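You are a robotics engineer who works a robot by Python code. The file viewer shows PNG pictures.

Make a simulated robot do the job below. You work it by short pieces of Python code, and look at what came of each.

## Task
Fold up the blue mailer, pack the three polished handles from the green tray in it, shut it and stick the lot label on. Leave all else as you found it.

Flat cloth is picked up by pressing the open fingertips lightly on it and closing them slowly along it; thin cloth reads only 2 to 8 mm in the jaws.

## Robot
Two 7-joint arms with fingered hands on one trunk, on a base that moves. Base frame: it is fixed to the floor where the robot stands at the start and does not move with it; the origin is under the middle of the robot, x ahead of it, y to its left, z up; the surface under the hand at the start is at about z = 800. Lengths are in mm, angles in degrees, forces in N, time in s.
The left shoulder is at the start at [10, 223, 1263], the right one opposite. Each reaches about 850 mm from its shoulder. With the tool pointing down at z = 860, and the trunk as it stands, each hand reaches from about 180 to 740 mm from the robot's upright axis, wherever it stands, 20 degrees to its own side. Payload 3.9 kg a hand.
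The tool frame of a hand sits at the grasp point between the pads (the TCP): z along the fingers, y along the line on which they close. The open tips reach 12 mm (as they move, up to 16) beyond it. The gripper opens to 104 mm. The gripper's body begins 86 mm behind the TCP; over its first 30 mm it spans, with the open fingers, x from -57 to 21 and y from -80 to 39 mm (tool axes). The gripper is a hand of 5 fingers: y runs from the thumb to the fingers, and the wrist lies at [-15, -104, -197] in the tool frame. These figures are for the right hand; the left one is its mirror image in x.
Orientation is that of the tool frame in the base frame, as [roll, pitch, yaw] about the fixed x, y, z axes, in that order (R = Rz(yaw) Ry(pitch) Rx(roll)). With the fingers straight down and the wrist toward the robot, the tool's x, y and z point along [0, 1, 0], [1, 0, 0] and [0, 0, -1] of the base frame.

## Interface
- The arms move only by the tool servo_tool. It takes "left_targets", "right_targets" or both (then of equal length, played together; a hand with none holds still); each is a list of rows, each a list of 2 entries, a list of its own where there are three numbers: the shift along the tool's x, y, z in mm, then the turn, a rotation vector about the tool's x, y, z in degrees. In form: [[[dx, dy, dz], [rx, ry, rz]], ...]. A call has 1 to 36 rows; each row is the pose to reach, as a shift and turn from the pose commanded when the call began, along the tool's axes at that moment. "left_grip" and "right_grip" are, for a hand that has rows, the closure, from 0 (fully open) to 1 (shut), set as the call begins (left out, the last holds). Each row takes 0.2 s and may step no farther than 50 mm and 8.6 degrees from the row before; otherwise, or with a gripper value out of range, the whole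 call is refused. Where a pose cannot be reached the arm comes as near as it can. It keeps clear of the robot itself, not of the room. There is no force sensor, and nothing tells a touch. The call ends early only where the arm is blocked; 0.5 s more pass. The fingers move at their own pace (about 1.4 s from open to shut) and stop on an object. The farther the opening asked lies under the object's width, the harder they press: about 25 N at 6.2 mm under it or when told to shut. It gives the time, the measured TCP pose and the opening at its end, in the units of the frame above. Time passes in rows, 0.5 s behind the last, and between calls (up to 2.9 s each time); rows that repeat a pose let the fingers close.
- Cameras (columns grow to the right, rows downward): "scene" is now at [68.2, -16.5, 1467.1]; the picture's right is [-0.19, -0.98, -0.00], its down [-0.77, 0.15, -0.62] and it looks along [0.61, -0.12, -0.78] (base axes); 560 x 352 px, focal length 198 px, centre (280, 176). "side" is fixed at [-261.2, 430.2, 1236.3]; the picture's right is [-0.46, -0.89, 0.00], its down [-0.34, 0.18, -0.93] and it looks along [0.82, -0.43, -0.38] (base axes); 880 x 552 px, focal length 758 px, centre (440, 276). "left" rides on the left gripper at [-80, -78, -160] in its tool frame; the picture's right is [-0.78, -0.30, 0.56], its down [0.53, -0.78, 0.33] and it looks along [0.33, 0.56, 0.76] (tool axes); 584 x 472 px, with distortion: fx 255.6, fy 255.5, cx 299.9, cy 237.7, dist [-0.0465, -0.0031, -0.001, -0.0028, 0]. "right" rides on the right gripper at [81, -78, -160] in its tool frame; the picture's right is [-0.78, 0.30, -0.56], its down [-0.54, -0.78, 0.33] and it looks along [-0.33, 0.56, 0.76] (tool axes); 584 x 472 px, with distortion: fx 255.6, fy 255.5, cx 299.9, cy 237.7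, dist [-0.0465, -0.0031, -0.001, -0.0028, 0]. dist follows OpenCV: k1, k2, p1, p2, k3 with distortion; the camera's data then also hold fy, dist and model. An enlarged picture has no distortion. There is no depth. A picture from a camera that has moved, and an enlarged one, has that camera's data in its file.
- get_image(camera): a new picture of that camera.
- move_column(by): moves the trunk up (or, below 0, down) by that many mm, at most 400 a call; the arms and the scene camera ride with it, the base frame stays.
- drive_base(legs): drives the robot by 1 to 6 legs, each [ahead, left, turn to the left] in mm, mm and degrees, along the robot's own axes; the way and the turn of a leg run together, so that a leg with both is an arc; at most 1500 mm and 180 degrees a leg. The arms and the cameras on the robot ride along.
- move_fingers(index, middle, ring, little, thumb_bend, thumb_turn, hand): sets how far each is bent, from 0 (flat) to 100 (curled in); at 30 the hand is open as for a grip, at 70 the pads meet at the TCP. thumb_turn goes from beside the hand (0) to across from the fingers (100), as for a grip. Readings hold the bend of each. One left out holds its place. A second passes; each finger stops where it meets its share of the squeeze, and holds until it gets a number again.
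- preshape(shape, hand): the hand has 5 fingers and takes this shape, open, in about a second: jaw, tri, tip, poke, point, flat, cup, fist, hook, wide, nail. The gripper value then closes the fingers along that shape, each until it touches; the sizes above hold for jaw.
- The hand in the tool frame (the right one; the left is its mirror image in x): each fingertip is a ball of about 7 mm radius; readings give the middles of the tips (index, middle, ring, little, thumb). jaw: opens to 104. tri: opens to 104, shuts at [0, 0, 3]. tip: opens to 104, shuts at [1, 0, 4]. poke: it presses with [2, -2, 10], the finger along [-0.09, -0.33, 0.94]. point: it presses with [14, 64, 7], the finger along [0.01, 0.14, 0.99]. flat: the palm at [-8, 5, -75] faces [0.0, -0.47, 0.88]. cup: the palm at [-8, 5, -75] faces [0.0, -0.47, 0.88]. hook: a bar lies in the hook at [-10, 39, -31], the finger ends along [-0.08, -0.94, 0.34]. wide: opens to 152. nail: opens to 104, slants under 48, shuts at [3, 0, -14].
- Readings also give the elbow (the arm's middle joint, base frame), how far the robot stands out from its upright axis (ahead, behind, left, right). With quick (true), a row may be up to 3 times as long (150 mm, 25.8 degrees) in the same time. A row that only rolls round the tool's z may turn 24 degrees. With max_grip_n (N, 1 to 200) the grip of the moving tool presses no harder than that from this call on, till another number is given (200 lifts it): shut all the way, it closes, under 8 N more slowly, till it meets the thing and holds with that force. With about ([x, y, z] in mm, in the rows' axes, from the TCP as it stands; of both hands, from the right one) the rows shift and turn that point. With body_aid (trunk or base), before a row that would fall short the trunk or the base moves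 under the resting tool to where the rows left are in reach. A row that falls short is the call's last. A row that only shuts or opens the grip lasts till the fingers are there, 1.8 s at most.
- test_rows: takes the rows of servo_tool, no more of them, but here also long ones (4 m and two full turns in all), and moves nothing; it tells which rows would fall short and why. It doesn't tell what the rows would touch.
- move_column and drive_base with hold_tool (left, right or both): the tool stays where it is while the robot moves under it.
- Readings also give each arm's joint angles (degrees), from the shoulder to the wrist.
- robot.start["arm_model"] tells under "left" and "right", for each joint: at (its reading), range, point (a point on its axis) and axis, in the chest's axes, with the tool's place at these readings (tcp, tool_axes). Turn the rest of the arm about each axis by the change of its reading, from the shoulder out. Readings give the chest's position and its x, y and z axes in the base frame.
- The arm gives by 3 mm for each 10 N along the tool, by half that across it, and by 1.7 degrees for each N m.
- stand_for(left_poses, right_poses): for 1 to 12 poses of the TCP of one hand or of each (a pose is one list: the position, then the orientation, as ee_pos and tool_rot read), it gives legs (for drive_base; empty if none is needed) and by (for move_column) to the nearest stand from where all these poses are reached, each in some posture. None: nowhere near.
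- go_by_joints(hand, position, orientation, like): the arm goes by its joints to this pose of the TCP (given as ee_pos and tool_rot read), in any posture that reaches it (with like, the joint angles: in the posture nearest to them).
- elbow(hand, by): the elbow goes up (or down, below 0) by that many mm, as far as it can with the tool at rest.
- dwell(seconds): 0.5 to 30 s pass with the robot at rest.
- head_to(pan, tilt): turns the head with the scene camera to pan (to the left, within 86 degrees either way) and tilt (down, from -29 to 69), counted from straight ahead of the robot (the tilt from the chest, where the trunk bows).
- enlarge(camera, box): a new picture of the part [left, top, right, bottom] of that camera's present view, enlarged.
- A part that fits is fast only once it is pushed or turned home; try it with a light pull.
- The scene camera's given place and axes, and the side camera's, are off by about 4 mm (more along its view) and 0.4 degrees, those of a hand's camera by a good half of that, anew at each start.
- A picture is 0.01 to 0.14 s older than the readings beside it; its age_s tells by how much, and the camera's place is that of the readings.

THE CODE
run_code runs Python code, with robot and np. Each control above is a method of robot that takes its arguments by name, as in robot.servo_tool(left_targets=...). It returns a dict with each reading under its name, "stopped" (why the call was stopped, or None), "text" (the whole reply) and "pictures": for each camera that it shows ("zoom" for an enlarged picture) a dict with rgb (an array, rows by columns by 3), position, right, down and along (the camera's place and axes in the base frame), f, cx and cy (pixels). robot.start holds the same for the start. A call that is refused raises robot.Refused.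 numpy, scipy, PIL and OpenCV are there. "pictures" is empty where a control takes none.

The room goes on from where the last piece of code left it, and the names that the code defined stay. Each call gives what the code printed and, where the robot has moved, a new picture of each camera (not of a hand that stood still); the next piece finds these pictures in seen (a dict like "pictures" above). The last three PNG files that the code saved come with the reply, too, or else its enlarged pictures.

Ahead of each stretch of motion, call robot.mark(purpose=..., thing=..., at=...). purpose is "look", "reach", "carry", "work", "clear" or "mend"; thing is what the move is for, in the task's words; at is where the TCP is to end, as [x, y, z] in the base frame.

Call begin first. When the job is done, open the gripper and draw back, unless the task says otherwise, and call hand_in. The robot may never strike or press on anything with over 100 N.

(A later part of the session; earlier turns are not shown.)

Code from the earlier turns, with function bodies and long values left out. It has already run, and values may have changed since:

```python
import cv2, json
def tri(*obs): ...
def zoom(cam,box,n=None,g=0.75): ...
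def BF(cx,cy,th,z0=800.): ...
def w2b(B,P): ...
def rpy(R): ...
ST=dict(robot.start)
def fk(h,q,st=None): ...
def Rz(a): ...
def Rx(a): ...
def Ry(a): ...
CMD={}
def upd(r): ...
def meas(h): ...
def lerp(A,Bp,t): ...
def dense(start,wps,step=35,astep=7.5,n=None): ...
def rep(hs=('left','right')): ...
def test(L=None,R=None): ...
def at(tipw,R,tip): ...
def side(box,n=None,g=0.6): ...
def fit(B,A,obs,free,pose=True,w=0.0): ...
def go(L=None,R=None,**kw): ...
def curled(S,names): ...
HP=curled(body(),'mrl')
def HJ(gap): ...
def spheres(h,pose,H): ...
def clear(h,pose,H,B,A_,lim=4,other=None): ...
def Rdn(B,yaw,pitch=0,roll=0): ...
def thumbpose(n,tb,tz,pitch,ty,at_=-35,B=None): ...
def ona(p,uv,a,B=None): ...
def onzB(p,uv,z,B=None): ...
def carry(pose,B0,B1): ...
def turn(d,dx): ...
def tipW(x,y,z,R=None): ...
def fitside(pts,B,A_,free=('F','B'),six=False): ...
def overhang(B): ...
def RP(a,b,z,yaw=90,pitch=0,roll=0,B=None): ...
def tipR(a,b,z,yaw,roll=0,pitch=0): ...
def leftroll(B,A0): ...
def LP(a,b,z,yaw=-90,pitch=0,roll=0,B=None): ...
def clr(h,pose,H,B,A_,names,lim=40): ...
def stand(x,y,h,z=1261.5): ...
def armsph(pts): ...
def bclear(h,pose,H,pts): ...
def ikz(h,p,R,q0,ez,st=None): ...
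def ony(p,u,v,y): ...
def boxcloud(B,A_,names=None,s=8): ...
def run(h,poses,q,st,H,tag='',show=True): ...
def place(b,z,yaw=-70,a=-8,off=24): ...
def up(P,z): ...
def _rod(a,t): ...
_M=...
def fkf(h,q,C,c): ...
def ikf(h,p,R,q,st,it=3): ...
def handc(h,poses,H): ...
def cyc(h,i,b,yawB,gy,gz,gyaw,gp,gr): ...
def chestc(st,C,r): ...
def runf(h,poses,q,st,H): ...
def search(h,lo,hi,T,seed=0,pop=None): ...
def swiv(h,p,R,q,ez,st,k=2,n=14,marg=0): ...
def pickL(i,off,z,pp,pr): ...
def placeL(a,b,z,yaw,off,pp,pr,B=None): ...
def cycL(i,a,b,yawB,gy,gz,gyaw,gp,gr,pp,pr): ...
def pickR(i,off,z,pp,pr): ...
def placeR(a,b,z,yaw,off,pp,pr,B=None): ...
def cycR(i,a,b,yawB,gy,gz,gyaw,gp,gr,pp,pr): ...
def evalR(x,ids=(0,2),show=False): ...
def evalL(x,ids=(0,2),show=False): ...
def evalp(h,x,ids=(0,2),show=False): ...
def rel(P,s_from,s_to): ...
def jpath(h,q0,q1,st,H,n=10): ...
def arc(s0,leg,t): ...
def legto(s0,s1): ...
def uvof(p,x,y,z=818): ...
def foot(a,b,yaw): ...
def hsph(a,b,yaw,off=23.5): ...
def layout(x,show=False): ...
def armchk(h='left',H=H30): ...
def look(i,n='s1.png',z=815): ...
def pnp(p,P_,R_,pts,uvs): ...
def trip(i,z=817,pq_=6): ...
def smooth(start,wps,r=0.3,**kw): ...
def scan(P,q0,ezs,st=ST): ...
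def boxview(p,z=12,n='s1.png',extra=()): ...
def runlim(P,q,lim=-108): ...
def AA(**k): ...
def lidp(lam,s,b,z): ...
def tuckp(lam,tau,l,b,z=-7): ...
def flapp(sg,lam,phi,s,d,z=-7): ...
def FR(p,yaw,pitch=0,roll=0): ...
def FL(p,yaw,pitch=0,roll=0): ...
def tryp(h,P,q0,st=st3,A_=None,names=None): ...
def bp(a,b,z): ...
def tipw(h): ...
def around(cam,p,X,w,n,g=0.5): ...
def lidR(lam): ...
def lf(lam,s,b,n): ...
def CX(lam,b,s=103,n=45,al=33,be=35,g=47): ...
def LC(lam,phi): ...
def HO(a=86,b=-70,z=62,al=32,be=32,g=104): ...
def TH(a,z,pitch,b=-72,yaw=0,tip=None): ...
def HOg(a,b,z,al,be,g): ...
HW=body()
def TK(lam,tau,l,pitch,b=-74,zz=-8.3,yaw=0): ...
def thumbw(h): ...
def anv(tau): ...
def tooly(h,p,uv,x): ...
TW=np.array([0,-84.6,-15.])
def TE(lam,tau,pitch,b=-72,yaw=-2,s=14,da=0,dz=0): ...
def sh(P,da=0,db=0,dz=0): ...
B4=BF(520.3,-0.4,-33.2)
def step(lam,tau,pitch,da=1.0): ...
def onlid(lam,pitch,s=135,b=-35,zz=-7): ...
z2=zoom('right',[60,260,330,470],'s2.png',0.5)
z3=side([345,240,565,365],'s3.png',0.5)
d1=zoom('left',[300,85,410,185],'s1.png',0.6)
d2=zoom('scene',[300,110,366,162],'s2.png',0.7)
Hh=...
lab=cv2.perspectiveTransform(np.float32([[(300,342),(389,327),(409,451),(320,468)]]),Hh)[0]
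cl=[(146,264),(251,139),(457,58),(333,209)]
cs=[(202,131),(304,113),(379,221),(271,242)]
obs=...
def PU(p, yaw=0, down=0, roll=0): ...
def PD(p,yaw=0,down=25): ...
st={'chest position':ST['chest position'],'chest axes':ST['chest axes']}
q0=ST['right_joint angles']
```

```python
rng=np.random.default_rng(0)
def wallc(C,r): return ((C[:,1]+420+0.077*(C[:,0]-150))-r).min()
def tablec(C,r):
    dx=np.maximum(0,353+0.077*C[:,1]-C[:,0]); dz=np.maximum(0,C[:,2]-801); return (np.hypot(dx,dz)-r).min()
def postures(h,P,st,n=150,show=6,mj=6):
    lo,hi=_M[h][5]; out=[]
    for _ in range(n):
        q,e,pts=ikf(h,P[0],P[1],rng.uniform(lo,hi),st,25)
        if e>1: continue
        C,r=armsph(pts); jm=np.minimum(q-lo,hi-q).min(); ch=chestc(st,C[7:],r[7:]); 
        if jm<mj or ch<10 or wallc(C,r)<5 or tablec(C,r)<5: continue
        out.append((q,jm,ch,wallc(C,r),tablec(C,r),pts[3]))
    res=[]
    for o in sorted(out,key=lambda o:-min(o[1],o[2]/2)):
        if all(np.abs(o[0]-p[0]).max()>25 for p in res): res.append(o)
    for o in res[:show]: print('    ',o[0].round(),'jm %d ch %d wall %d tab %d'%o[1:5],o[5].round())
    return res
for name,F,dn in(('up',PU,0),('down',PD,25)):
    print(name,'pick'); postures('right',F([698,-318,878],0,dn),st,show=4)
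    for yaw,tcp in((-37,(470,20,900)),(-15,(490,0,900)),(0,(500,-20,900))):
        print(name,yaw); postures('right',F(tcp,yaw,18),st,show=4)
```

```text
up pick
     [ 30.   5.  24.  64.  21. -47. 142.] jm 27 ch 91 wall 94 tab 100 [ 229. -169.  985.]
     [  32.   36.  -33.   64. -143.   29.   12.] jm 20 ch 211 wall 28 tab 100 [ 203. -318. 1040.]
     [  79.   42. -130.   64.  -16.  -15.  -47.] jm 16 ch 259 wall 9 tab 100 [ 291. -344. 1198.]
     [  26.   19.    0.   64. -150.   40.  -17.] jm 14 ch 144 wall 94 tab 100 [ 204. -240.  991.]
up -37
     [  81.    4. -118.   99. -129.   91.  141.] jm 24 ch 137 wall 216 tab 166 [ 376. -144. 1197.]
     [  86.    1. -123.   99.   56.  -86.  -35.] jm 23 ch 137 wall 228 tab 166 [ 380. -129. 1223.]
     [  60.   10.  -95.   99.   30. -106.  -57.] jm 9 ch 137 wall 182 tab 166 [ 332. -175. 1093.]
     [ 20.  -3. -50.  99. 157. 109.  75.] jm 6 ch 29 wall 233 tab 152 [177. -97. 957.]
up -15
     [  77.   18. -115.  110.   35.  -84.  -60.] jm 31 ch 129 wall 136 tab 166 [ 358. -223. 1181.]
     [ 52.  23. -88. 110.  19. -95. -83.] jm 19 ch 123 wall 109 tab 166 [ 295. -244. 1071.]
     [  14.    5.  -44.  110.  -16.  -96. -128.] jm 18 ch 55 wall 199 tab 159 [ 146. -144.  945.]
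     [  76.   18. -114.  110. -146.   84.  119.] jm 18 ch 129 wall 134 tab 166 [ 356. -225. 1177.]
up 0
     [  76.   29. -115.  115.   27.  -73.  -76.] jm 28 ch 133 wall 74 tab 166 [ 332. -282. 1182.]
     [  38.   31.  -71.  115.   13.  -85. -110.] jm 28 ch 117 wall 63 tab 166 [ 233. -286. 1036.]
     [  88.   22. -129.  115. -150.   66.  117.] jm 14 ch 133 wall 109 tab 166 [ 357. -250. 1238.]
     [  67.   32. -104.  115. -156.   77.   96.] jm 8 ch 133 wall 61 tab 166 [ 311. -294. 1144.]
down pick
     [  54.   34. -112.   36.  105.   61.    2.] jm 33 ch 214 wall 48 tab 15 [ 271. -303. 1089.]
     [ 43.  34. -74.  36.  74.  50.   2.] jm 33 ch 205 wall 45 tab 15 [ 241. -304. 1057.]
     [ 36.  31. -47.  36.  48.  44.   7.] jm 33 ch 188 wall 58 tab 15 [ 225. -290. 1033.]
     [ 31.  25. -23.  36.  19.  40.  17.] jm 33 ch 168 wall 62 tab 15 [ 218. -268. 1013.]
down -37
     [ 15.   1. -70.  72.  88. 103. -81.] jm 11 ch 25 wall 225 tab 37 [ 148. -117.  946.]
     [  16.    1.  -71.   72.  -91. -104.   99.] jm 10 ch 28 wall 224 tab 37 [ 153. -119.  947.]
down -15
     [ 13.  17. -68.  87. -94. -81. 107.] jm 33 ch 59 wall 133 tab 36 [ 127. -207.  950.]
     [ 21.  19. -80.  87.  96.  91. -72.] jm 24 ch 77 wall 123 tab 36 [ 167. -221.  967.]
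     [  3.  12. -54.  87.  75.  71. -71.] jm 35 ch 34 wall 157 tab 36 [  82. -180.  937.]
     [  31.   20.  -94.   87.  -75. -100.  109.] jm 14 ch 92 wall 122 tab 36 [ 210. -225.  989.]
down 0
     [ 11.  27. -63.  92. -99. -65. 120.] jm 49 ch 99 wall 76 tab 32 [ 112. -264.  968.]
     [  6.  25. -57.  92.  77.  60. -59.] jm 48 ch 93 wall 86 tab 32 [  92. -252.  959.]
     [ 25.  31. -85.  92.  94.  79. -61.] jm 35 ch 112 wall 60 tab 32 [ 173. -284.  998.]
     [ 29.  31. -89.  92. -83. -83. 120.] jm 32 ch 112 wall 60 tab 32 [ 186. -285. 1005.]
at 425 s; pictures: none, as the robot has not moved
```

```python
B4=BF(512,2,-37.2); A=AA(lid=90,tuck=90,F=90)
print('thumb',w2b(B4,thumbw('left')).round(1))
P,R=meas('right'); print([w2b(B4,P+R@np.array(t)).round(1) for t in ST['right_fingertips']])
# right: back off
Rw=[sh(CMD['right'],da=8,db=-12,dz=10),sh(CMD['right'],da=22,db=-28,dz=62)]
Lw=[TH(-58,98,28,b=-38),TH(-100,98,44,b=-68),TH(-104,55,56,b=-86),TH(-95,42,58,b=-88)]
Lr=smooth(CMD['left'],Lw,step=20,astep=6); Rr=smooth(CMD['right'],Rw,n=5); Rr+= [Rr[-1]]*(len(Lr)-5)
for l,r_ in zip(Lr,Rr): print(w2b(B4,l[0]+l[1]@TW).round(),clear('left',l,HW,B4,A,4,other=('right',r_,HJ(104)))[:2],clear('right',r_,HJ(104),B4,A,4)[:2])
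qL,d=runf('left',Lr,ST['left_joint angles'],st,HW); print(qL.round(),d)
qR,d=runf('right',Rr,ST['right_joint angles'],st,HW); print(qR.round(),d)
pre=PD([640,-318,893],0,27)
res=postures('right',pre,st,show=8)
def jchk(q0,q1,H,n=10,other=None):
    C=np.array(st['chest axes'],float).T; c=np.array(st['chest position'],float)
    for t in np.linspace(0,1,n+1):
        q=np.array(q0)*(1-t)+np.array(q1)*t; P,Q,pts,_=fkf('right',q,C,c); Ca,ra=armsph(pts); n_,Ch,rh=spheres('right',(P,Q),H)
        print(round(t,1),P.round(),'wall',round(wallc(Ca,ra)),round(wallc(Ch,rh)),'tab',round(tablec(Ca,ra)),round(tablec(Ch,rh)),clear('right',(P,Q),H,B4,A,25,other=other)[:2],'elb',pts[3].round())
q1,e,pts=ikf('right',pre[0],pre[1],[25,25,-23,50,25,40,12],st,12); print(q1.round(),e,pts[3].round())
jchk(qR,q1,HJ(104),other=('left',Lr[-1],HW))
```

```text
thumb [-48.7 -35.2  79.9]
[array([ 94. , -61.9,  62. ]), array([ 96.3, -70.8,  46.1]), array([102.1, -80.4,  33.3]), array([ 114.4, -101.9,   30.3]), array([   9.9, -140.3,   88.6])]
[-56. -38.  92.] [] []
[-68. -45.  97.] [] []
[-81. -54.  98.] [] []
[-93. -63.  95.] [] []
[-101.  -73.   84.] [] []
[-103.  -82.   64.] [] []
[-95. -88.  42.] [] []
[  47.   16. -110.   98.  -63.  -68.  113.] {'err': np.float64(0.03157488954300858), 'ab': np.float64(163.8227241035697), 'al': np.float64(124.93987076852443), 'ch': np.float64(80.4961886922232), 'jm': np.float64(34.33969233367057), 'dq': np.float64(12.075340759248945), 'w': np.float64(54.87076066470074), 'elb': array([ 305.,  379., 1034.])}
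[ 13.  27.   6.  89.  79. -80.  20.] {'err': np.float64(0.00019063588108806037), 'ab': np.float64(516.3598943555442), 'al': np.float64(91.09358454424051), 'ch': np.float64(166.58716780300293), 'jm': np.float64(34.99371121571538), 'dq': np.float64(1.5697224115919113), 'w': np.float64(75.18491600207189), 'elb': array([ 132., -280.,  981.])}
     [ 19.  40. -35.  63.  55.  34.  -6.] jm 61 ch 225 wall 8 tab 38 [ 145. -334. 1023.]
     [ 14.  32. -15.  63.  25.  27.  10.] jm 54 ch 195 wall 44 tab 38 [ 133. -297.  991.]
     [ 13.  22.   1.  63. -11.  26.  33.] jm 45 ch 162 wall 57 tab 38 [ 135. -256.  969.]
     [ 14.  16.  13.  63. -36.  29.  48.] jm 38 ch 137 wall 57 tab 38 [ 143. -223.  959.]
     [ 17.   6.  29.  63. -63.  37.  60.] jm 29 ch 99 wall 57 tab 38 [ 165. -178.  955.]
     [  14.   14.   15.   63.  139.  -30. -130.] jm 24 ch 131 wall 57 tab 38 [ 146. -216.  958.]
     [  61.   -6.  121.   63.   34.  -85. -134.] jm 17 ch 121 wall 57 tab 38 [ 337. -123. 1093.]
     [  62.   -6.  122.   63. -147.   85.   46.] jm 17 ch 121 wall 57 tab 38 [ 337. -124. 1094.]
[ 14.  33. -17.  63.  28.  28.   8.] 4.1553059423604554e-13 [ 134. -302.  994.]
0.0 [ 493. -150.  936.] wall 56 51 tab 155 82 [] elb [ 132. -280.  981.]
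0.1 [ 528. -169.  912.] wall 59 54 tab 147 64 [] elb [ 133. -283.  982.]
0.2 [ 559. -192.  890.] wall 57 56 tab 131 51 [] elb [ 133. -285.  984.]
0.3 [ 584. -219.  873.] wall 55 58 tab 117 44 [] elb [ 133. -287.  985.]
0.4 [ 605. -246.  861.] wall 53 59 tab 104 41 [] elb [ 133. -289.  986.]
0.5 [ 621. -272.  855.] wall 51 60 tab 92 26 [] elb [ 134. -291.  988.]
0.6 [ 633. -295.  856.] wall 49 60 tab 82 18 [(19, 'tT', 'table')] elb [ 134. -293.  989.]
0.7 [ 641. -311.  861.] wall 46 59 tab 73 15 [(16, 'tT', 'table')] elb [ 134. -295.  990.]
0.8 [ 645. -321.  870.] wall 44 58 tab 65 16 [(17, 'tT', 'table')] elb [ 134. -297.  992.]
0.9 [ 645. -324.  881.] wall 42 56 tab 53 22 [(23, 'tT', 'table')] elb [ 134. -299.  993.]
1.0 [ 640. -318.  893.] wall 40 53 tab 39 30 [] elb [ 134. -302.  994.]
at 425 s; pictures: none, as the robot has not moved
```

```python
pre=PD([622,-312,935],0,27)
q1,e,pts=ikf('right',pre[0],pre[1],[12,25,-3,70,5,25,25],st,12); print(q1.round(),e,pts[3].round())
jchk(qR,q1,HJ(104),other=('left',Lr[-1],HW))
pick=PD([698,-322,879],0,27)
q=q1; prev=pre
for P in (PD([660,-320,885],0,27),pick,PD([690,-322,935],0,27),PD([620,-240,965],-1,25),PD([560,-100,950],-3,20),PD([535,-35,900],-5,16)):
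    q,d=runf('right',dense(prev,[P],step=15),q,st,HW); prev=P
    _,_,pts,_=fk('right',q,st); C,r=armsph(pts)
    print(P[0],q.round(),'ch %d jm %d w %d dq %d'%(d['ch'],d['jm'],d['w'],d['dq']),d['elb'],'wall %d tab %d'%(wallc(C,r),tablec(C,r)))
```

```text
[ 7. 28. -2. 77.  4. 16. 24.] 2.3569854639717664e-13 [ 102. -283.  975.]
0.0 [ 493. -150.  936.] wall 56 51 tab 155 82 [] elb [ 132. -280.  981.]
0.1 [ 525. -174.  911.] wall 57 52 tab 150 64 [] elb [ 129. -281.  980.]
0.2 [ 553. -204.  892.] wall 58 53 tab 138 53 [] elb [ 126. -281.  980.]
0.3 [ 575. -235.  879.] wall 58 53 tab 128 51 [] elb [ 123. -281.  979.]
0.4 [ 593. -266.  873.] wall 59 54 tab 120 53 [] elb [ 120. -281.  978.]
0.5 [ 606. -294.  874.] wall 59 55 tab 113 45 [] elb [ 117. -281.  978.]
0.6 [ 616. -316.  882.] wall 59 53 tab 108 43 [] elb [ 114. -282.  977.]
0.7 [ 623. -329.  894.] wall 58 48 tab 104 47 [] elb [ 111. -282.  977.]
0.8 [ 626. -333.  908.] wall 58 52 tab 101 54 [] elb [ 108. -282.  976.]
0.9 [ 626. -327.  923.] wall 57 57 tab 91 63 [] elb [ 105. -282.  976.]
1.0 [ 622. -312.  935.] wall 57 57 tab 81 72 [] elb [ 102. -283.  975.]
[ 660. -320.  885.] [18. 25. -7. 55.  3. 29. 24.] ch 169 jm 48 w 18 dq 5 [ 159. -268.  983.] wall 57 tab 30
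[ 698. -322.  879.] [ 29.  23. -11.  39.   1.  35.  25.] ch 159 jm 36 w 30 dq 6 [ 212. -258. 1004.] wall 57 tab 24
[ 690. -322.  935.] [22. 27. -9. 59.  2. 21. 27.] ch 163 jm 43 w 21 dq 6 [ 176. -279.  996.] wall 57 tab 80
[ 620. -240.  965.] [ 5. 18.  1. 89.  0.  8. 17.] ch 144 jm 40 w 8 dq 4 [  95. -227.  950.] wall 111 tab 100
[ 560. -100.  950.] [-7. -7.  0. 98. -9. 16.  3.] ch 6 jm 16 w 8 dq 2 [ 36. -86. 935.] wall 237 tab 68
[535. -35. 900.] [ -9. -17.   0.  85. -12.  36.  -6.] ch -50 jm 6 w 19 dq 3 [ 28. -29. 947.] wall 254 tab 13
at 425 s; pictures: none, as the robot has not moved
```

```python
robot.mark(purpose='clear',thing='blue mailer',at=Rr[-1][0].round().tolist())
r=go(Lr,Rr)
qR=ST['right_joint angles']
jchk(qR,q1,HJ(104),n=5,other=('left',Lr[-1],HW))
robot.mark(purpose='reach',thing='lot label',at=pre[0].round().tolist())
r=upd(robot.go_by_joints(hand='right',position=pre[0].tolist(),orientation=[float(x) for x in rpy(pre[1])],like=[float(x) for x in q1])); print(r['stopped'])
CMD['right']=pre; rep()
```

```text
left pos [426.8 -45.6 904.8] rpy [ 1.219e+02 -1.000e-01  5.270e+01] err [-2.2 -0.1 -1. ] aerr 0.2 gap 150.5 
   q [47.4, 15.7, -111.4, 98.9, -62.8, -69.1, 112.9] elbow [309.8, 375.6, 1037.1] 
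   bend [14.0, 16.0, 13.0, 0.0, 0.0, 100.0] tips [[-6.6, 82.8, -14.5], [11.5, 83.9, -12.6], [28.1, 84.2, -16.7], [46.2, 77.9, -37.8], [0.0, -84.5, -16.2]]
right pos [ 491.6 -149.7  935.1] rpy [-149.8  -58.1   67.1] err [-1.4  0.4 -0.9] aerr 0.2 gap 95.0 
   q [12.6, 27.0, 6.4, 89.8, 78.7, -79.8, 20.6] elbow [130.1, -282.1, 980.6] 
   bend [31.0, 30.0, 30.0, 30.0, 35.0, 97.0] tips [[7.0, 58.2, 3.4], [-11.4, 58.6, 3.9], [-27.9, 60.1, 0.2], [-43.1, 56.5, -19.3], [0.4, -59.6, 1.4]]
0.0 [ 491. -148.  937.] wall 58 53 tab 156 83 [] elb [ 130. -280.  980.]
0.2 [ 551. -202.  893.] wall 59 54 tab 139 55 [] elb [ 124. -281.  979.]
0.4 [ 592. -265.  874.] wall 59 55 tab 120 54 [] elb [ 119. -281.  978.]
0.6 [ 616. -314.  883.] wall 58 54 tab 109 44 [] elb [ 113. -282.  977.]
0.8 [ 626. -333.  909.] wall 58 53 tab 101 54 [] elb [ 108. -282.  976.]
1.0 [ 622. -312.  935.] wall 57 57 tab 81 72 [] elb [ 102. -283.  975.]
None
left pos [427.  -44.3 904.6] rpy [122.   -0.2  52.8] err [-2.   1.2 -1.2] aerr 0.2 gap 150.5 
   q [47.5, 15.7, -111.2, 99.1, -62.5, -69.1, 112.6] elbow [307.9, 378.1, 1038.0] 
   bend [14.0, 16.0, 13.0, 0.0, 0.0, 100.0] tips [[-6.6, 82.8, -14.5], [11.5, 83.9, -12.6], [28.1, 84.2, -16.7], [46.2, 77.9, -37.8], [0.0, -84.5, -16.2]]
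right pos [ 622.1 -311.7  936.3] rpy [117.   -0.2  90.1] err [0.1 0.3 1.3] aerr 0.2 gap 95.0 
   q [6.7, 28.4, -2.0, 78.7, 5.3, 15.5, 23.7] elbow [99.0, -285.3, 977.1] 
   bend [31.0, 30.0, 30.0, 30.0, 35.0, 97.0] tips [[7.0, 58.2, 3.4], [-11.4, 58.6, 3.9], [-27.9, 60.1, 0.2], [-43.1, 56.5, -19.3], [0.4, -59.6, 1.4]]
at 430 s; pictures: scene, right, left, side
```

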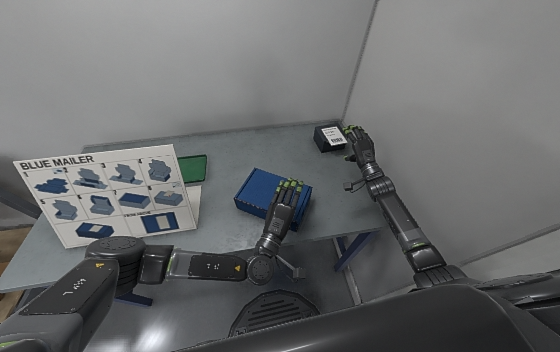

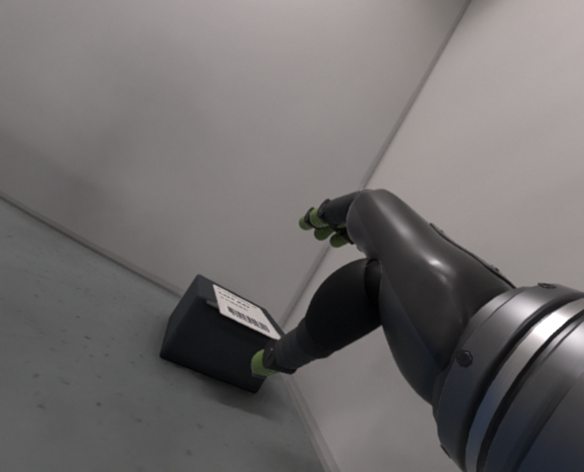

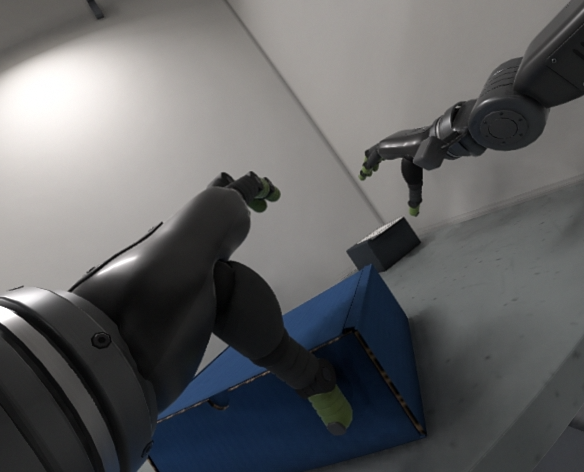

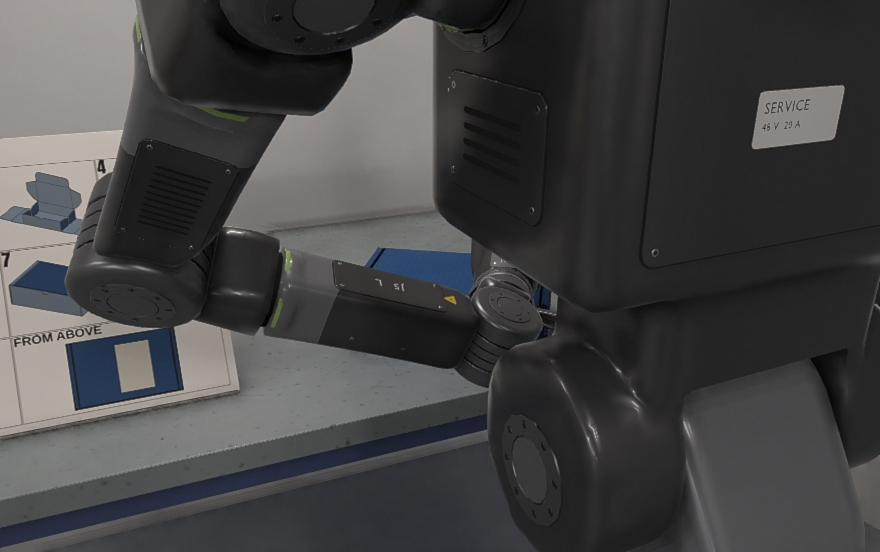

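```python
e1=zoom('right',[185,270,305,365],'s1.png',0.7)
e2=zoom('scene',[300,110,366,162],'s2.png',0.7)
e3=zoom('left',[335,195,435,275],'s3.png',0.6)
```

```text
at 433 s; pictures: s1.png, s2.png, s3.png
```

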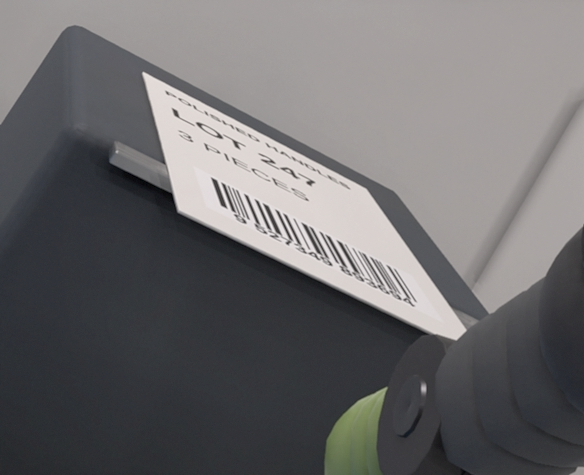

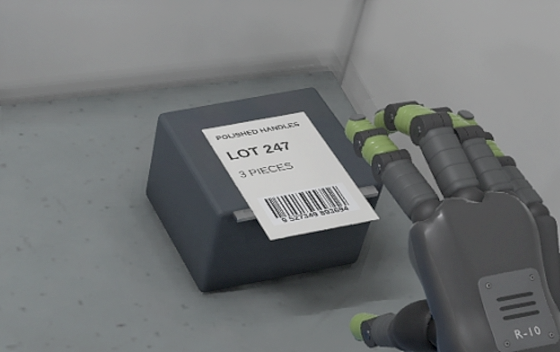

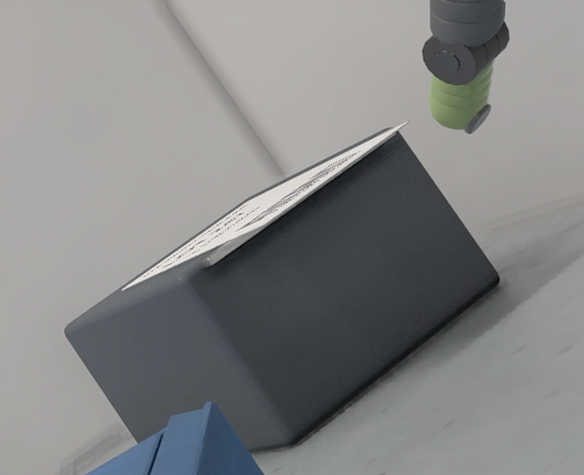

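```python
print('near left',tri((e1,178,211),(e2,270,240)),tri((e1,178,211),(d1,333,209)),tri((e1,178,211),(e2,270,240),(d1,333,209)))
print('far left',tri((e1,142,73),(e2,201,128),(e3,122,290),(d1,146,264)))
print('far right',tri((e1,364,189),(e2,304,111),(d1,251,139)))
print('near right',tri((e2,379,219),(e3,410,121),(d1,457,58)))
print('bar',tri((e1,112,150),(e2,236,217),(d1,258,251)))
P,R=meas('right'); print('thumb world',(P+R@np.array(ST['right_fingertips'][4])).round(1), 'seen',tri((e2,364,326),(e3,460,102)))
piv=bp(0,118,0)
def pushpose(th,k):
    Rw=Rz(th); c=piv+Rw@(bp(-85,-88,42)-piv)
    return at(c,Rz(th*k)@Rdn(B4,0,58),TW)
Lr=dense(CMD['left'],[pushpose(t,0.55) for t in (0,8,16,24,32)],step=13)
print(len(Lr)); qL,d=runf('left',Lr,ST['left_joint angles'],st,HW); print(qL.round(),d)
c=piv+Rz(32)@(B4['o']-piv); Bn=BF(c[0],c[1],B4['th']+32); print(c.round(),Lr[-1][0].round(),clear('left',Lr[-1],HW,Bn,A,6,other=('right',CMD['right'],HJ(104))))
test(Lr)
```

```text
near left (array([ 686.1, -289.7,  877.7]), [0.3, 0.3]) (array([ 682.6, -289. ,  878.3]), [0.4, 0.4]) (array([ 685.1, -289.8,  877.7]), [0.4, 0.9, 1.1])
far left (array([ 800.4, -289.3,  877.4]), [1.3, 2.4, 2.3, 1.2])
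far right (array([ 799.8, -363.6,  878.8]), [1.4, 1.3, 2.0])
near right (array([ 687.1, -367.3,  877.1]), [1.9, 1.8, 0.2])
bar (array([ 712.8, -277.6,  876.4]), [0.2, 0.1, 0.2])
thumb world [ 596.3 -311.2  882.6] seen (array([ 597.3, -312.5,  882.3]), [1.7, 1.7])
11
[  46.   -7. -101.   66.  -53.  -70.  112.] {'err': np.float64(0.0006071275987437331), 'ab': np.float64(175.99707229095293), 'al': np.float64(84.92838941038823), 'ch': np.float64(58.409166534387), 'jm': np.float64(15.819864292773337), 'dq': np.float64(3.829600267583203), 'w': np.float64(67.92757396252102), 'elb': array([ 300.,  249., 1032.])}
[573. -22. 800.] [ 534. -121.  906.] [(-2, 'tI', 'F'), (-1, 'tT', 'F'), (2, 'tI', 'tuck'), (3, 'tT', 'tuck'), (5, 'tI', 'lid')]
every row is in reach
left fingertips at the last pose, as now bent (base frame): [[561.0, -137.0, 984.0], [568.0, -121.0, 984.0], [570.0, -104.0, 986.0], [557.0, -80.0, 992.0], [478.0, -101.0, 843.0]]
at 435 s; pictures: scene, side
```

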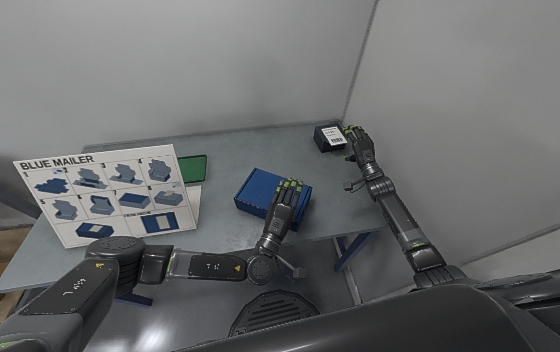

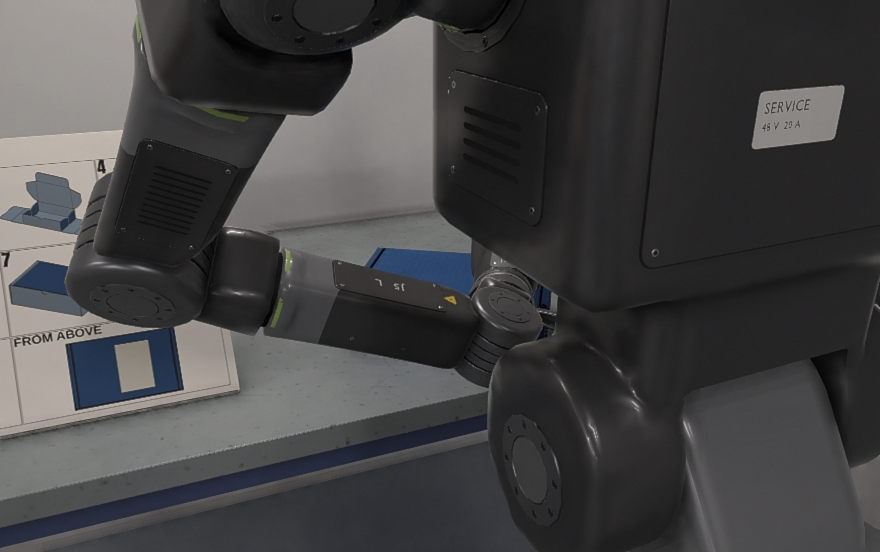

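```python
def pushpose(th,k):
    Rw=Rz(th); c=piv+Rw@(bp(-85,-88,42)-piv)
    return at(c,Rz(th*k)@Rdn(B4,0,62),TW)
Lr=dense(CMD['left'],[pushpose(t,0.55) for t in (0,8,16,24,32)],step=12)
pick=PD([698,-322,879.5],0,27)
Rr=smooth(CMD['right'],[PD([640,-319,895],0,27),PD([662,-322,881],0,27),pick],n=len(Lr))
for l,r_ in zip(Lr,Rr): print(l[0].round(),r_[0].round(),clear('left',l,HW,BF(0,900,0),A,4,other=('right',r_,HJ(60))))
robot.mark(purpose='reach',thing='lot label (left thumb squares up the mailer)',at=pick[0].round().tolist())
r=go(Lr,Rr,rg=0.66,max_grip_n=200)
e1=zoom('right',[220,200,380,330],'s1.png',0.7)
e2=zoom('scene',[300,110,366,162],'s2.png',0.7)
e3=zoom('scene',[225,135,335,225],'s3.png',0.6)
```

```text
[437. -52. 910.] [ 626. -314.  926.] []
[444. -61. 910.] [ 630. -315.  918.] []
[452. -70. 910.] [ 634. -317.  909.] []
[461. -77. 910.] [ 638. -318.  901.] []
[470. -85. 910.] [ 644. -319.  894.] []
[479. -92. 910.] [ 652. -321.  888.] []
[489. -98. 910.] [ 660. -321.  883.] []
[ 498. -104.  910.] [ 669. -322.  881.] []
[ 509. -110.  910.] [ 679. -322.  880.] []
[ 519. -114.  910.] [ 688. -322.  880.] []
[ 530. -119.  910.] [ 698. -322.  880.] []
left pos [ 528.6 -118.6  909. ] rpy [118.3   0.   70.2] err [-1.3  0.6 -0.7] aerr 0.4 gap 150.3 
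   q [41.9, -6.2, -97.1, 66.4, -61.8, -70.2, 112.2] elbow [285.6, 255.2, 1017.8] 
   bend [14.0, 16.0, 13.0, 0.0, 0.0, 100.0] tips [[-6.6, 82.8, -14.5], [11.5, 83.9, -12.6], [28.1, 84.2, -16.7], [46.2, 77.9, -37.8], [-0.1, -84.4, -14.4]]
right pos [ 699.2 -321.9  878.6] rpy [117.   -0.2  90. ] err [ 1.2  0.1 -0.9] aerr 0.2 gap 36.9 
   q [28.0, 23.3, -10.8, 41.3, 1.9, 33.4, 24.2] elbow [209.1, -260.0, 999.9] 
   bend [57.0, 56.0, 57.0, 56.0, 55.0, 100.0] tips [[5.7, 24.6, 4.0], [-11.1, 25.2, 4.0], [-26.9, 25.0, 0.0], [-43.1, 27.0, -12.3], [0.4, -25.7, 3.4]]
at 438 s; pictures: scene, right, left, side, s1.png, s2.png, s3.png
```

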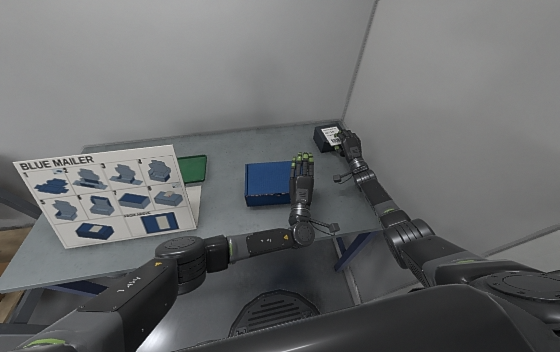

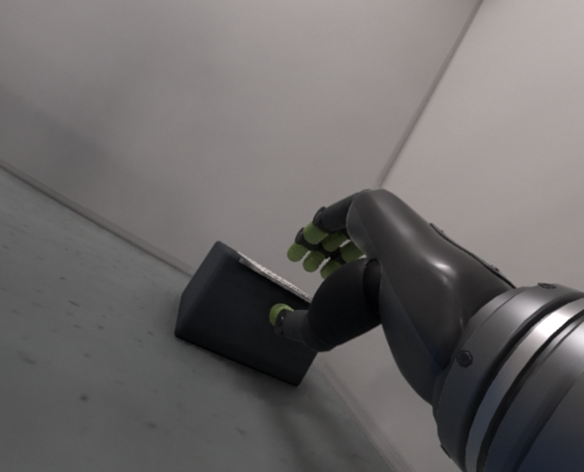

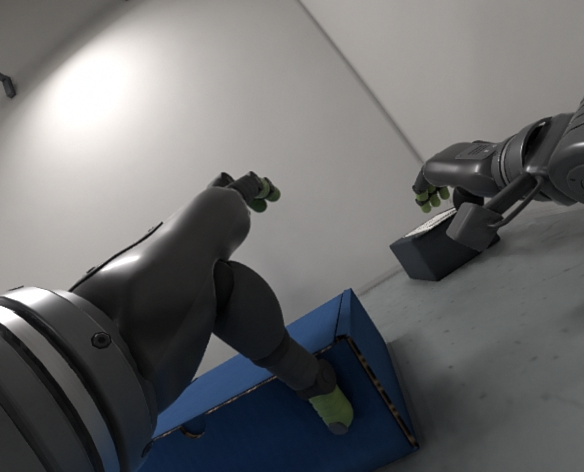

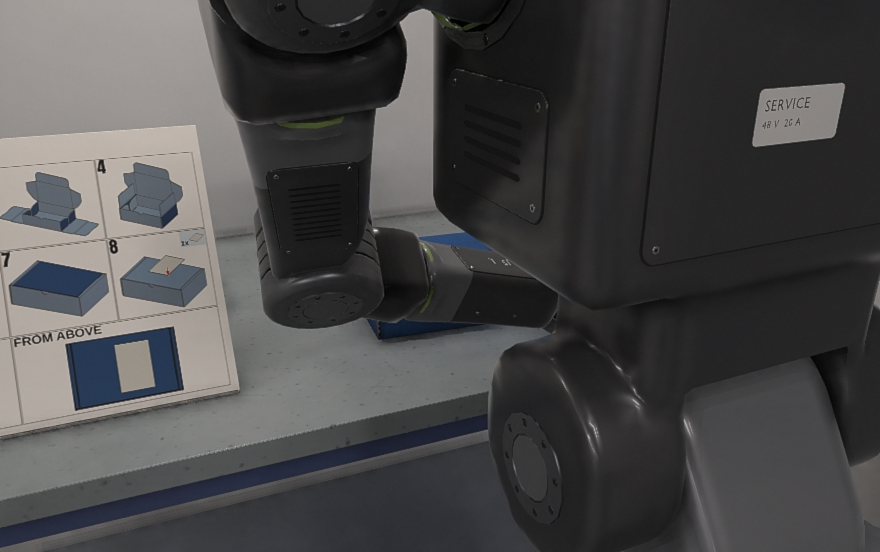

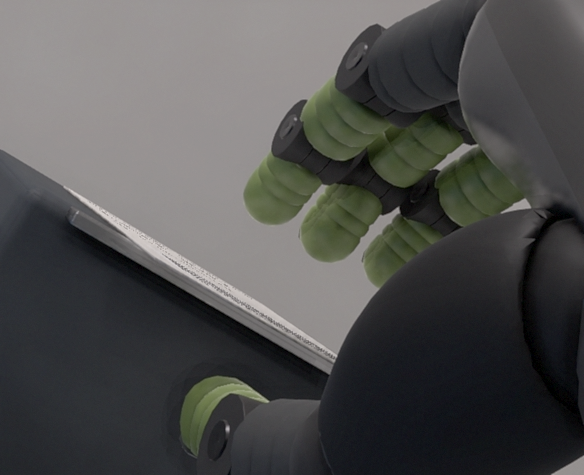

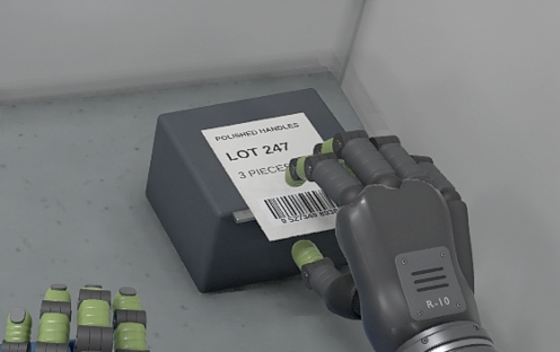

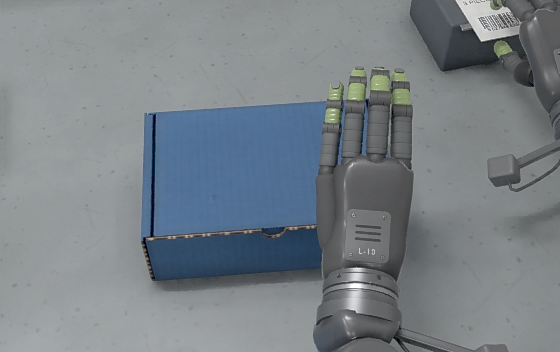

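```python
obs=[(e3,'Sl',(77.5,189,0),(145,113)),(e3,'Sl',(-77.5,189,0),(142,238)),(e3,'base',(-77.5,118,0),(152,281)),(e3,'F',(-138,0,1.5),(273,237))]
pL=robot.get_image(camera='left')['pictures']['left']
obs+=[(pL,'base',(-77.5,-118,0),(417,450)),(pL,'Sr',(77.5,-189,0),(351,289)),(pL,'F',(-138,0,1.5),(196,437))]
B4,_=fit(Bn,A,obs,[])
Lw=[sh(CMD['left'],da=-22,dz=12),sh(CMD['left'],da=-25,db=35,dz=85),FL(bp(50,75,175),-62,14)]
Lr=smooth(CMD['left'],Lw,step=32,astep=7)
for l in Lr: print(l[0].round(),clear('left',l,HW,B4,A,6,other=('right',pick,HJ(20)))[:3])
qL,d=runf('left',Lr,ST['left_joint angles'],st,HW); print(qL.round(),d,handc('left',Lr,HW))
test(Lr)
```

```text
B [577.6 -22.5] -9.32 {'F': 90.0, 'B': 89.9, 'eBr': 90.0, 'lid': 90.0, 'flr': 89.0, 'eFr': 90.0, 'Sr': 90.0, 'Ir': 180.0, 'Dr': 0.0, 'eBl': 88.9, 'eFl': 88.7, 'tuck': 90.0, 'fll': 89.0, 'Sl': 90.0, 'Il': 180.0, 'Dl': 0.0} res mm [0.1, -0.3, -1.9, 2.2, 0.9, 0.2, 0.3, -0.0, -0.5, 1.0, -0.1, -1.7, -0.1, -2.7]
[ 511. -112.  930.] []
[510. -99. 957.] []
[516. -79. 977.] []
[528. -58. 982.] []
[540. -38. 983.] []
[551. -20. 981.] []
[563.  -1. 980.] []
[575.  17. 976.] []
[586.  35. 973.] []
[598.  52. 970.] []
[609.  70. 966.] []
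[621.  88. 963.] []
[633. 106. 960.] []
[  99.   18. -137.   68.   12.   26.   87.] {'err': np.float64(0.10314054278437385), 'ab': np.float64(16.922026004032148), 'al': np.float64(70.46631665447683), 'ch': np.float64(57.332653239433824), 'jm': np.float64(10.209418167963776), 'dq': np.float64(12.722122300894297), 'w': np.float64(0.9778190384576657), 'elb': array([ 392.,  396., 1294.])} (np.float64(11.950214388558905), np.float64(-6.907304970195784))
every row is in reach
left fingertips at the last pose, as now bent (base frame): [[650.0, 31.0, 994.0], [667.0, 35.0, 993.0], [683.0, 42.0, 997.0], [696.0, 58.0, 1016.0], [604.0, 187.0, 955.0]]
at 438 s; pictures: scene, side
```

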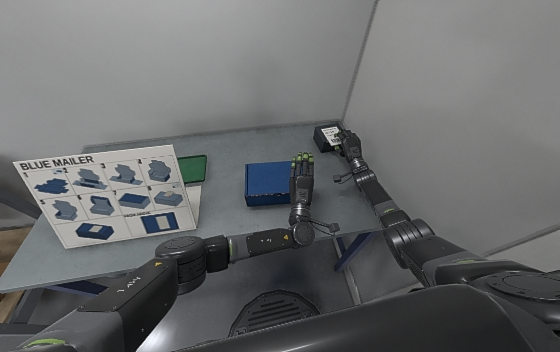

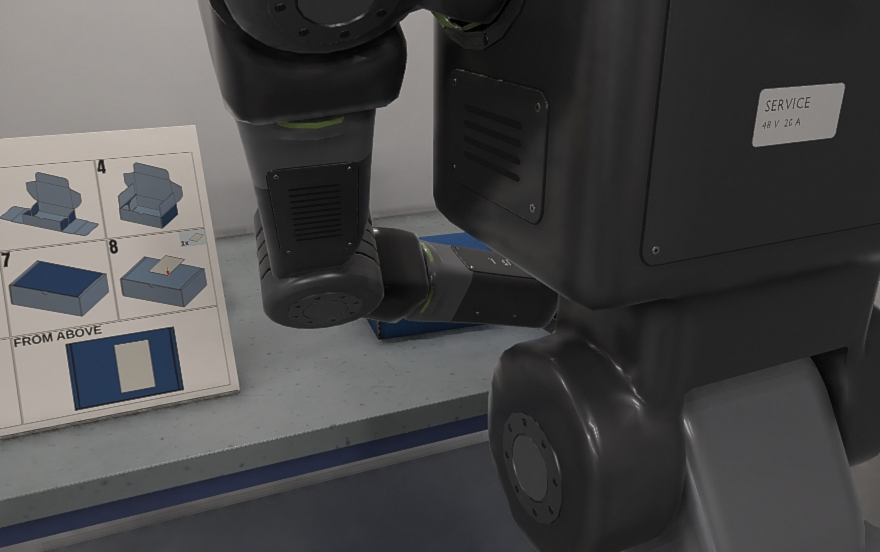

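```python
def lay(tilt,da=0,db=0,dz=0,yaw=0):
    R=PD([0,0,0],B4['th']+yaw,tilt)[1]; far=bp(57.5+da,-20+db,75.5+dz)
    return at(far,R,[-5.5,0,103]),R
place=at(bp(57.5,-20,75.5),PD([0,0,0],B4['th'],16)[1],[-5.5,0,103])
print(place[0].round(1),clear('right',place,HJ(1),B4,A,25))
postures('right',place,st,show=5)
q0=ST['left_joint angles']; mid=[sh(CMD['left'],da=-22,dz=12),sh(CMD['left'],da=-25,db=35,dz=85)]
for yaw in(-25,-35,-45,-55):
  for pitch,roll in((5,0),(18,0),(30,0)):
    P=FL(bp(46,-16,86),yaw,pitch,roll); pp=FL(bp(40,25,150),yaw,pitch,roll)
    path=smooth(CMD['left'],mid+[pp],step=20)+dense(pp,[P],step=20)
    q,d=runf('left',path,q0,st,HP)
    print(yaw,pitch,q.round(),'ab %d jm %d w %d err %d'%(d['ab'],d['jm'],d['w'],d['err']),'hand-board %d'%handc('left',path,HW)[0],clear('left',P,HP,B4,A,8,other=('right',place,HJ(1)))[:3])
```

```text
[534.3 -30.1 903.9] [(3, 'w2', 'table'), (11, 'tI', 'lid'), (11, 'tT', 'lid'), (14, 'tI', 'tuck'), (16, 'tI', 'F'), (17, 'tM', 'F')]
     [ 14.  21. -62.  84.  83.  71. -63.] jm 43 ch 106 wall 111 tab 17 [ 134. -230.  959.]
     [ 12.  20. -59.  84. -99. -68. 117.] jm 42 ch 100 wall 116 tab 17 [ 126. -224.  955.]
     [ 31.  25. -87.  84. -79. -88. 117.] jm 27 ch 134 wall 93 tab 17 [ 204. -254.  998.]
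     [  -2.    7.  -33.   84. -125.  -50.  126.] jm 29 ch 46 wall 182 tab 17 [  61. -154.  933.]
     [ 37.  25. -97.  84. 108.  94. -61.] jm 20 ch 142 wall 94 tab 17 [ 231. -254. 1015.]
-25 5 [ 66.  12. -90.  79.  35. -49.  51.] ab 128 jm 17 w 49 err 0 hand-board 159 [(3, 'iT', 'lid'), (10, 'tM', 'other iD')]
-25 18 [ 61.  16. -93.  83.  11. -41.  69.] ab 125 jm 17 w 41 err 0 hand-board 149 [(3, 'iT', 'lid'), (10, 'tM', 'other iT')]
-25 30 [ 54.  17. -93.  81. -17. -37.  88.] ab 120 jm 17 w 36 err 0 hand-board 136 [(-4, 'tI', 'lid'), (-2, 'tM', 'lid'), (3, 'iT', 'lid')]
-35 5 [  75.   13. -102.   76.   50.  -35.   43.] ab 116 jm 17 w 35 err 0 hand-board 129 [(3, 'iT', 'lid')]
-35 18 [  69.   17. -103.   80.   18.  -26.   68.] ab 107 jm 17 w 26 err 0 hand-board 112 [(3, 'iT', 'lid')]
-35 30 [ 58.  19. -96.  78. -19. -22.  90.] ab 95 jm 17 w 21 err 0 hand-board 96 [(-4, 'tI', 'lid'), (-2, 'tM', 'lid'), (3, 'iT', 'lid')]
-45 5 [  90.    7. -129.   70.   82.  -13.   27.] ab 106 jm 17 w 12 err 1 hand-board 101 [(3, 'iT', 'lid')]
-45 18 [  77.   15. -116.   73.   21.  -10.   71.] ab 82 jm 17 w 9 err 0 hand-board 77 [(3, 'iT', 'lid')]
-45 30 [ 60.  20. -96.  71. -25.  -5.  94.] ab 62 jm 17 w 5 err 0 hand-board 57 [(-4, 'tI', 'lid'), (-2, 'tM', 'lid'), (3, 'iT', 'lid')]
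-55 5 [  93.    4. -141.   70.   55.    2.   56.] ab 87 jm 6 w 1 err 19 hand-board 78 [(3, 'iT', 'lid')]
-55 18 [  81.   12. -124.   64.   11.    7.   81.] ab 49 jm 17 w 3 err 0 hand-board 44 [(3, 'iT', 'lid')]
-55 30 [ 58.  18. -87.  61. -35.  14.  95.] ab 24 jm 17 w 0 err 0 hand-board 19 [(-4, 'tI', 'lid'), (-2, 'tM', 'lid'), (3, 'iT', 'lid')]
at 438 s; pictures: none, as the robot has not moved
```

```python
Lw=[sh(CMD['left'],da=-22,dz=12),sh(CMD['left'],da=-25,db=35,dz=85),FL(bp(35,45,165),-33,10)]
Lr=smooth(CMD['left'],Lw,step=32,astep=7)
for l in Lr: print(l[0].round(),clear('left',l,HW,B4,A,6,other=('right',pick,HJ(20)))[:3],end=';')
qL,d=runf('left',Lr,ST['left_joint angles'],st,HW); print('\n',qL.round(),d,handc('left',Lr,HW)[0])
robot.mark(purpose='reach',thing='lot label',at=pick[0].round().tolist())
r=go(Lr,[CMD['right']]*len(Lr),rg=1.0,max_grip_n=15)
e1=zoom('right',[220,200,380,330],'s1.png',0.7)
e2=zoom('scene',[300,110,366,162],'s2.png',0.7)
```

```text
[ 511. -112.  930.] [];[510. -99. 957.] [];[514. -79. 979.] [];[523. -57. 983.] [];[532. -38. 981.] [];[540. -20. 978.] [];[549.  -2. 973.] [];[557.  16. 968.] [];[566.  33. 964.] [];[574.  51. 959.] [];[583.  68. 954.] [];
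 [  81.   28. -101.   93.   46.  -37.   49.] {'err': np.float64(0.1077022928148062), 'ab': np.float64(118.38049999840305), 'al': np.float64(58.87499316331353), 'ch': np.float64(57.412878784690406), 'jm': np.float64(19.09066893828904), 'dq': np.float64(16.428304869125373), 'w': np.float64(37.38017680265653), 'elb': array([ 375.,  440., 1209.])} 122.53342650197288
left pos [582.1  68.8 953.2] rpy [170.1  -0.2  47.6] err [-0.9  0.4 -0.9] aerr 0.2 gap 150.9 
   q [76.4, 28.7, -94.1, 94.7, 45.8, -41.6, 44.0] elbow [371.2, 443.6, 1189.5] 
   bend [14.0, 16.0, 13.0, 0.0, 0.0, 100.0] tips [[-6.6, 82.8, -14.5], [11.5, 83.9, -12.6], [28.1, 84.2, -16.7], [46.2, 77.9, -37.8], [-0.1, -83.5, -16.7]]
right pos [ 699.4 -321.3  880.6] rpy [ 1.167e+02 -1.000e-01  9.000e+01] err [1.4 0.7 1.1] aerr 0.3 gap 0.0 
   q [28.0, 23.3, -10.6, 41.1, 2.0, 33.9, 24.1] elbow [208.1, -261.1, 998.4] 
   bend [69.0, 71.0, 71.0, 72.0, 68.0, 100.0] tips [[5.0, 3.0, 4.2], [-10.2, 3.7, 2.4], [-28.6, 1.9, 0.3], [-43.1, 1.6, -12.0], [0.8, -9.2, 2.9]]
at 440 s; pictures: scene, right, left, side, s1.png, s2.png
```

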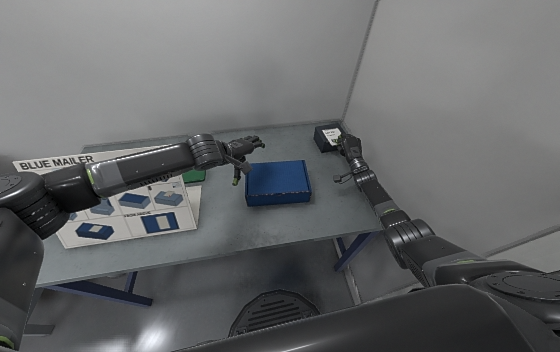

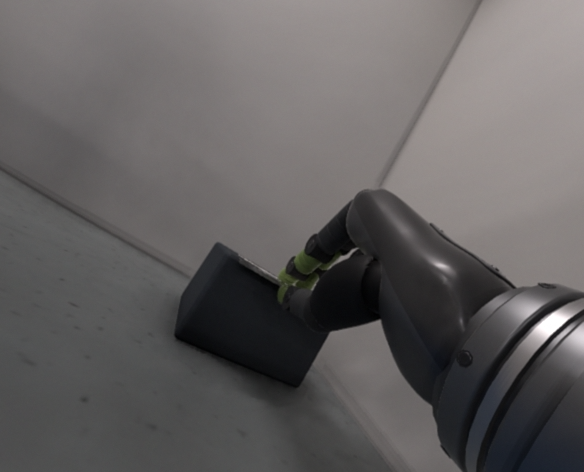

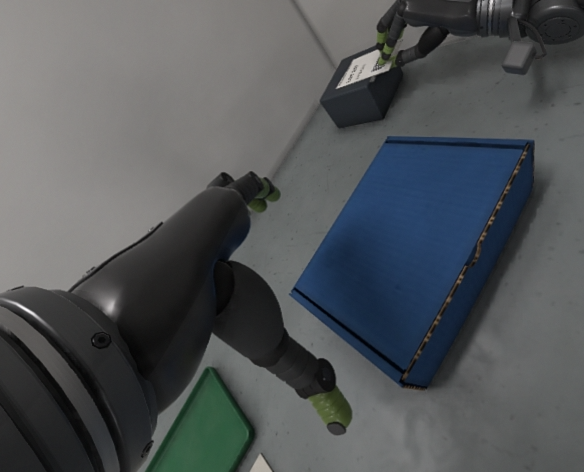

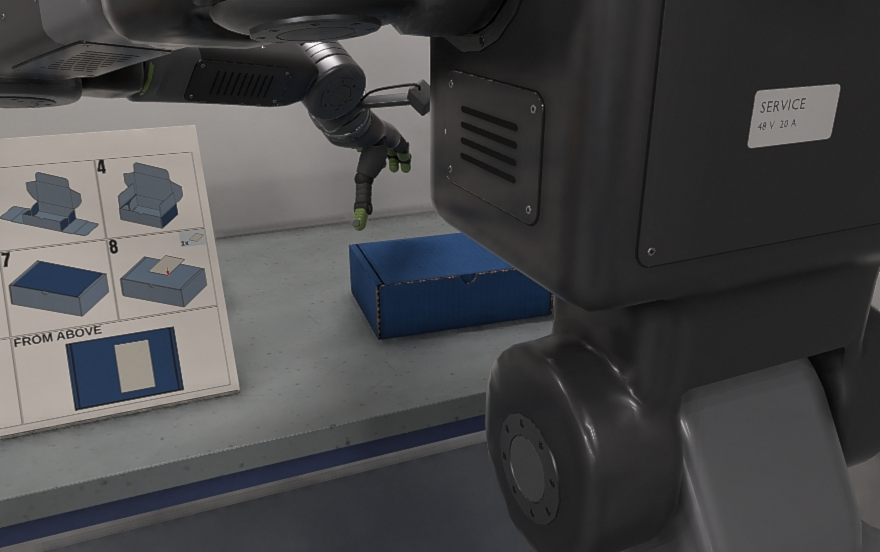

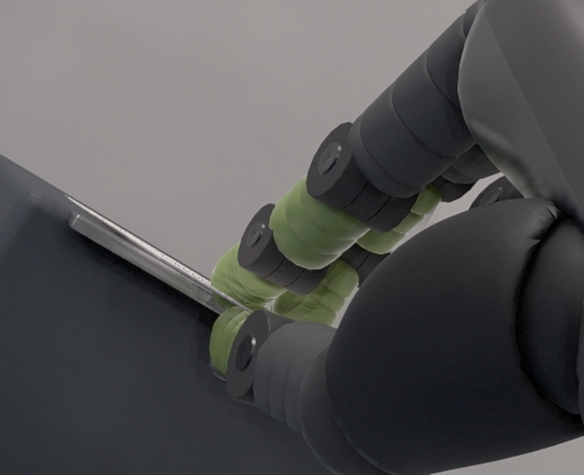

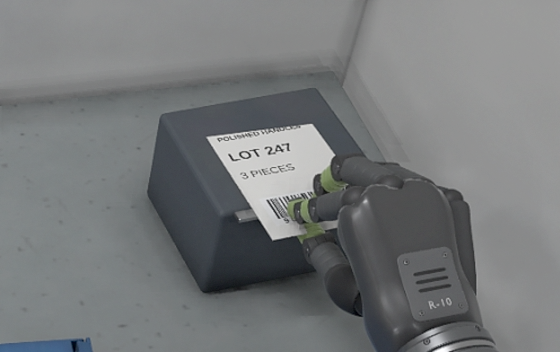

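```python
Rr=[PD([698,-322,884],0,27),PD([697,-322,892],0,26.5),PD([696,-322,903],0,25.5),PD([693,-321.5,917],0,24),PD([688,-320,933],0,22.5),PD([678,-316,950],0,21),PD([665,-308,962],0,20)]
robot.mark(purpose='carry',thing='lot label',at=Rr[-1][0].round().tolist())
r=go(None,Rr)
e1=zoom('right',[190,200,380,354],'s1.png',0.7)
e2=zoom('scene',[300,100,386,168],'s2.png',0.7)
e3=zoom('left',[290,0,470,140],'s3.png',0.7)
```

```text
right pos [ 665.2 -309.2  962.2] rpy [110.3   0.   89.9] err [ 0.2 -1.2  0.2] aerr 0.3 gap 0.0 
   q [15.6, 25.3, -3.4, 69.0, 4.5, 23.4, 21.7] elbow [146.9, -269.6, 979.1] 
   bend [70.0, 72.0, 72.0, 72.0, 68.0, 100.0] tips [[5.1, 1.8, 3.9], [-10.6, 2.9, 1.6], [-27.8, 1.5, 0.1], [-43.1, 1.6, -12.0], [-0.3, -8.4, 2.4]]
at 442 s; pictures: scene, right, side, s1.png, s2.png, s3.png
```

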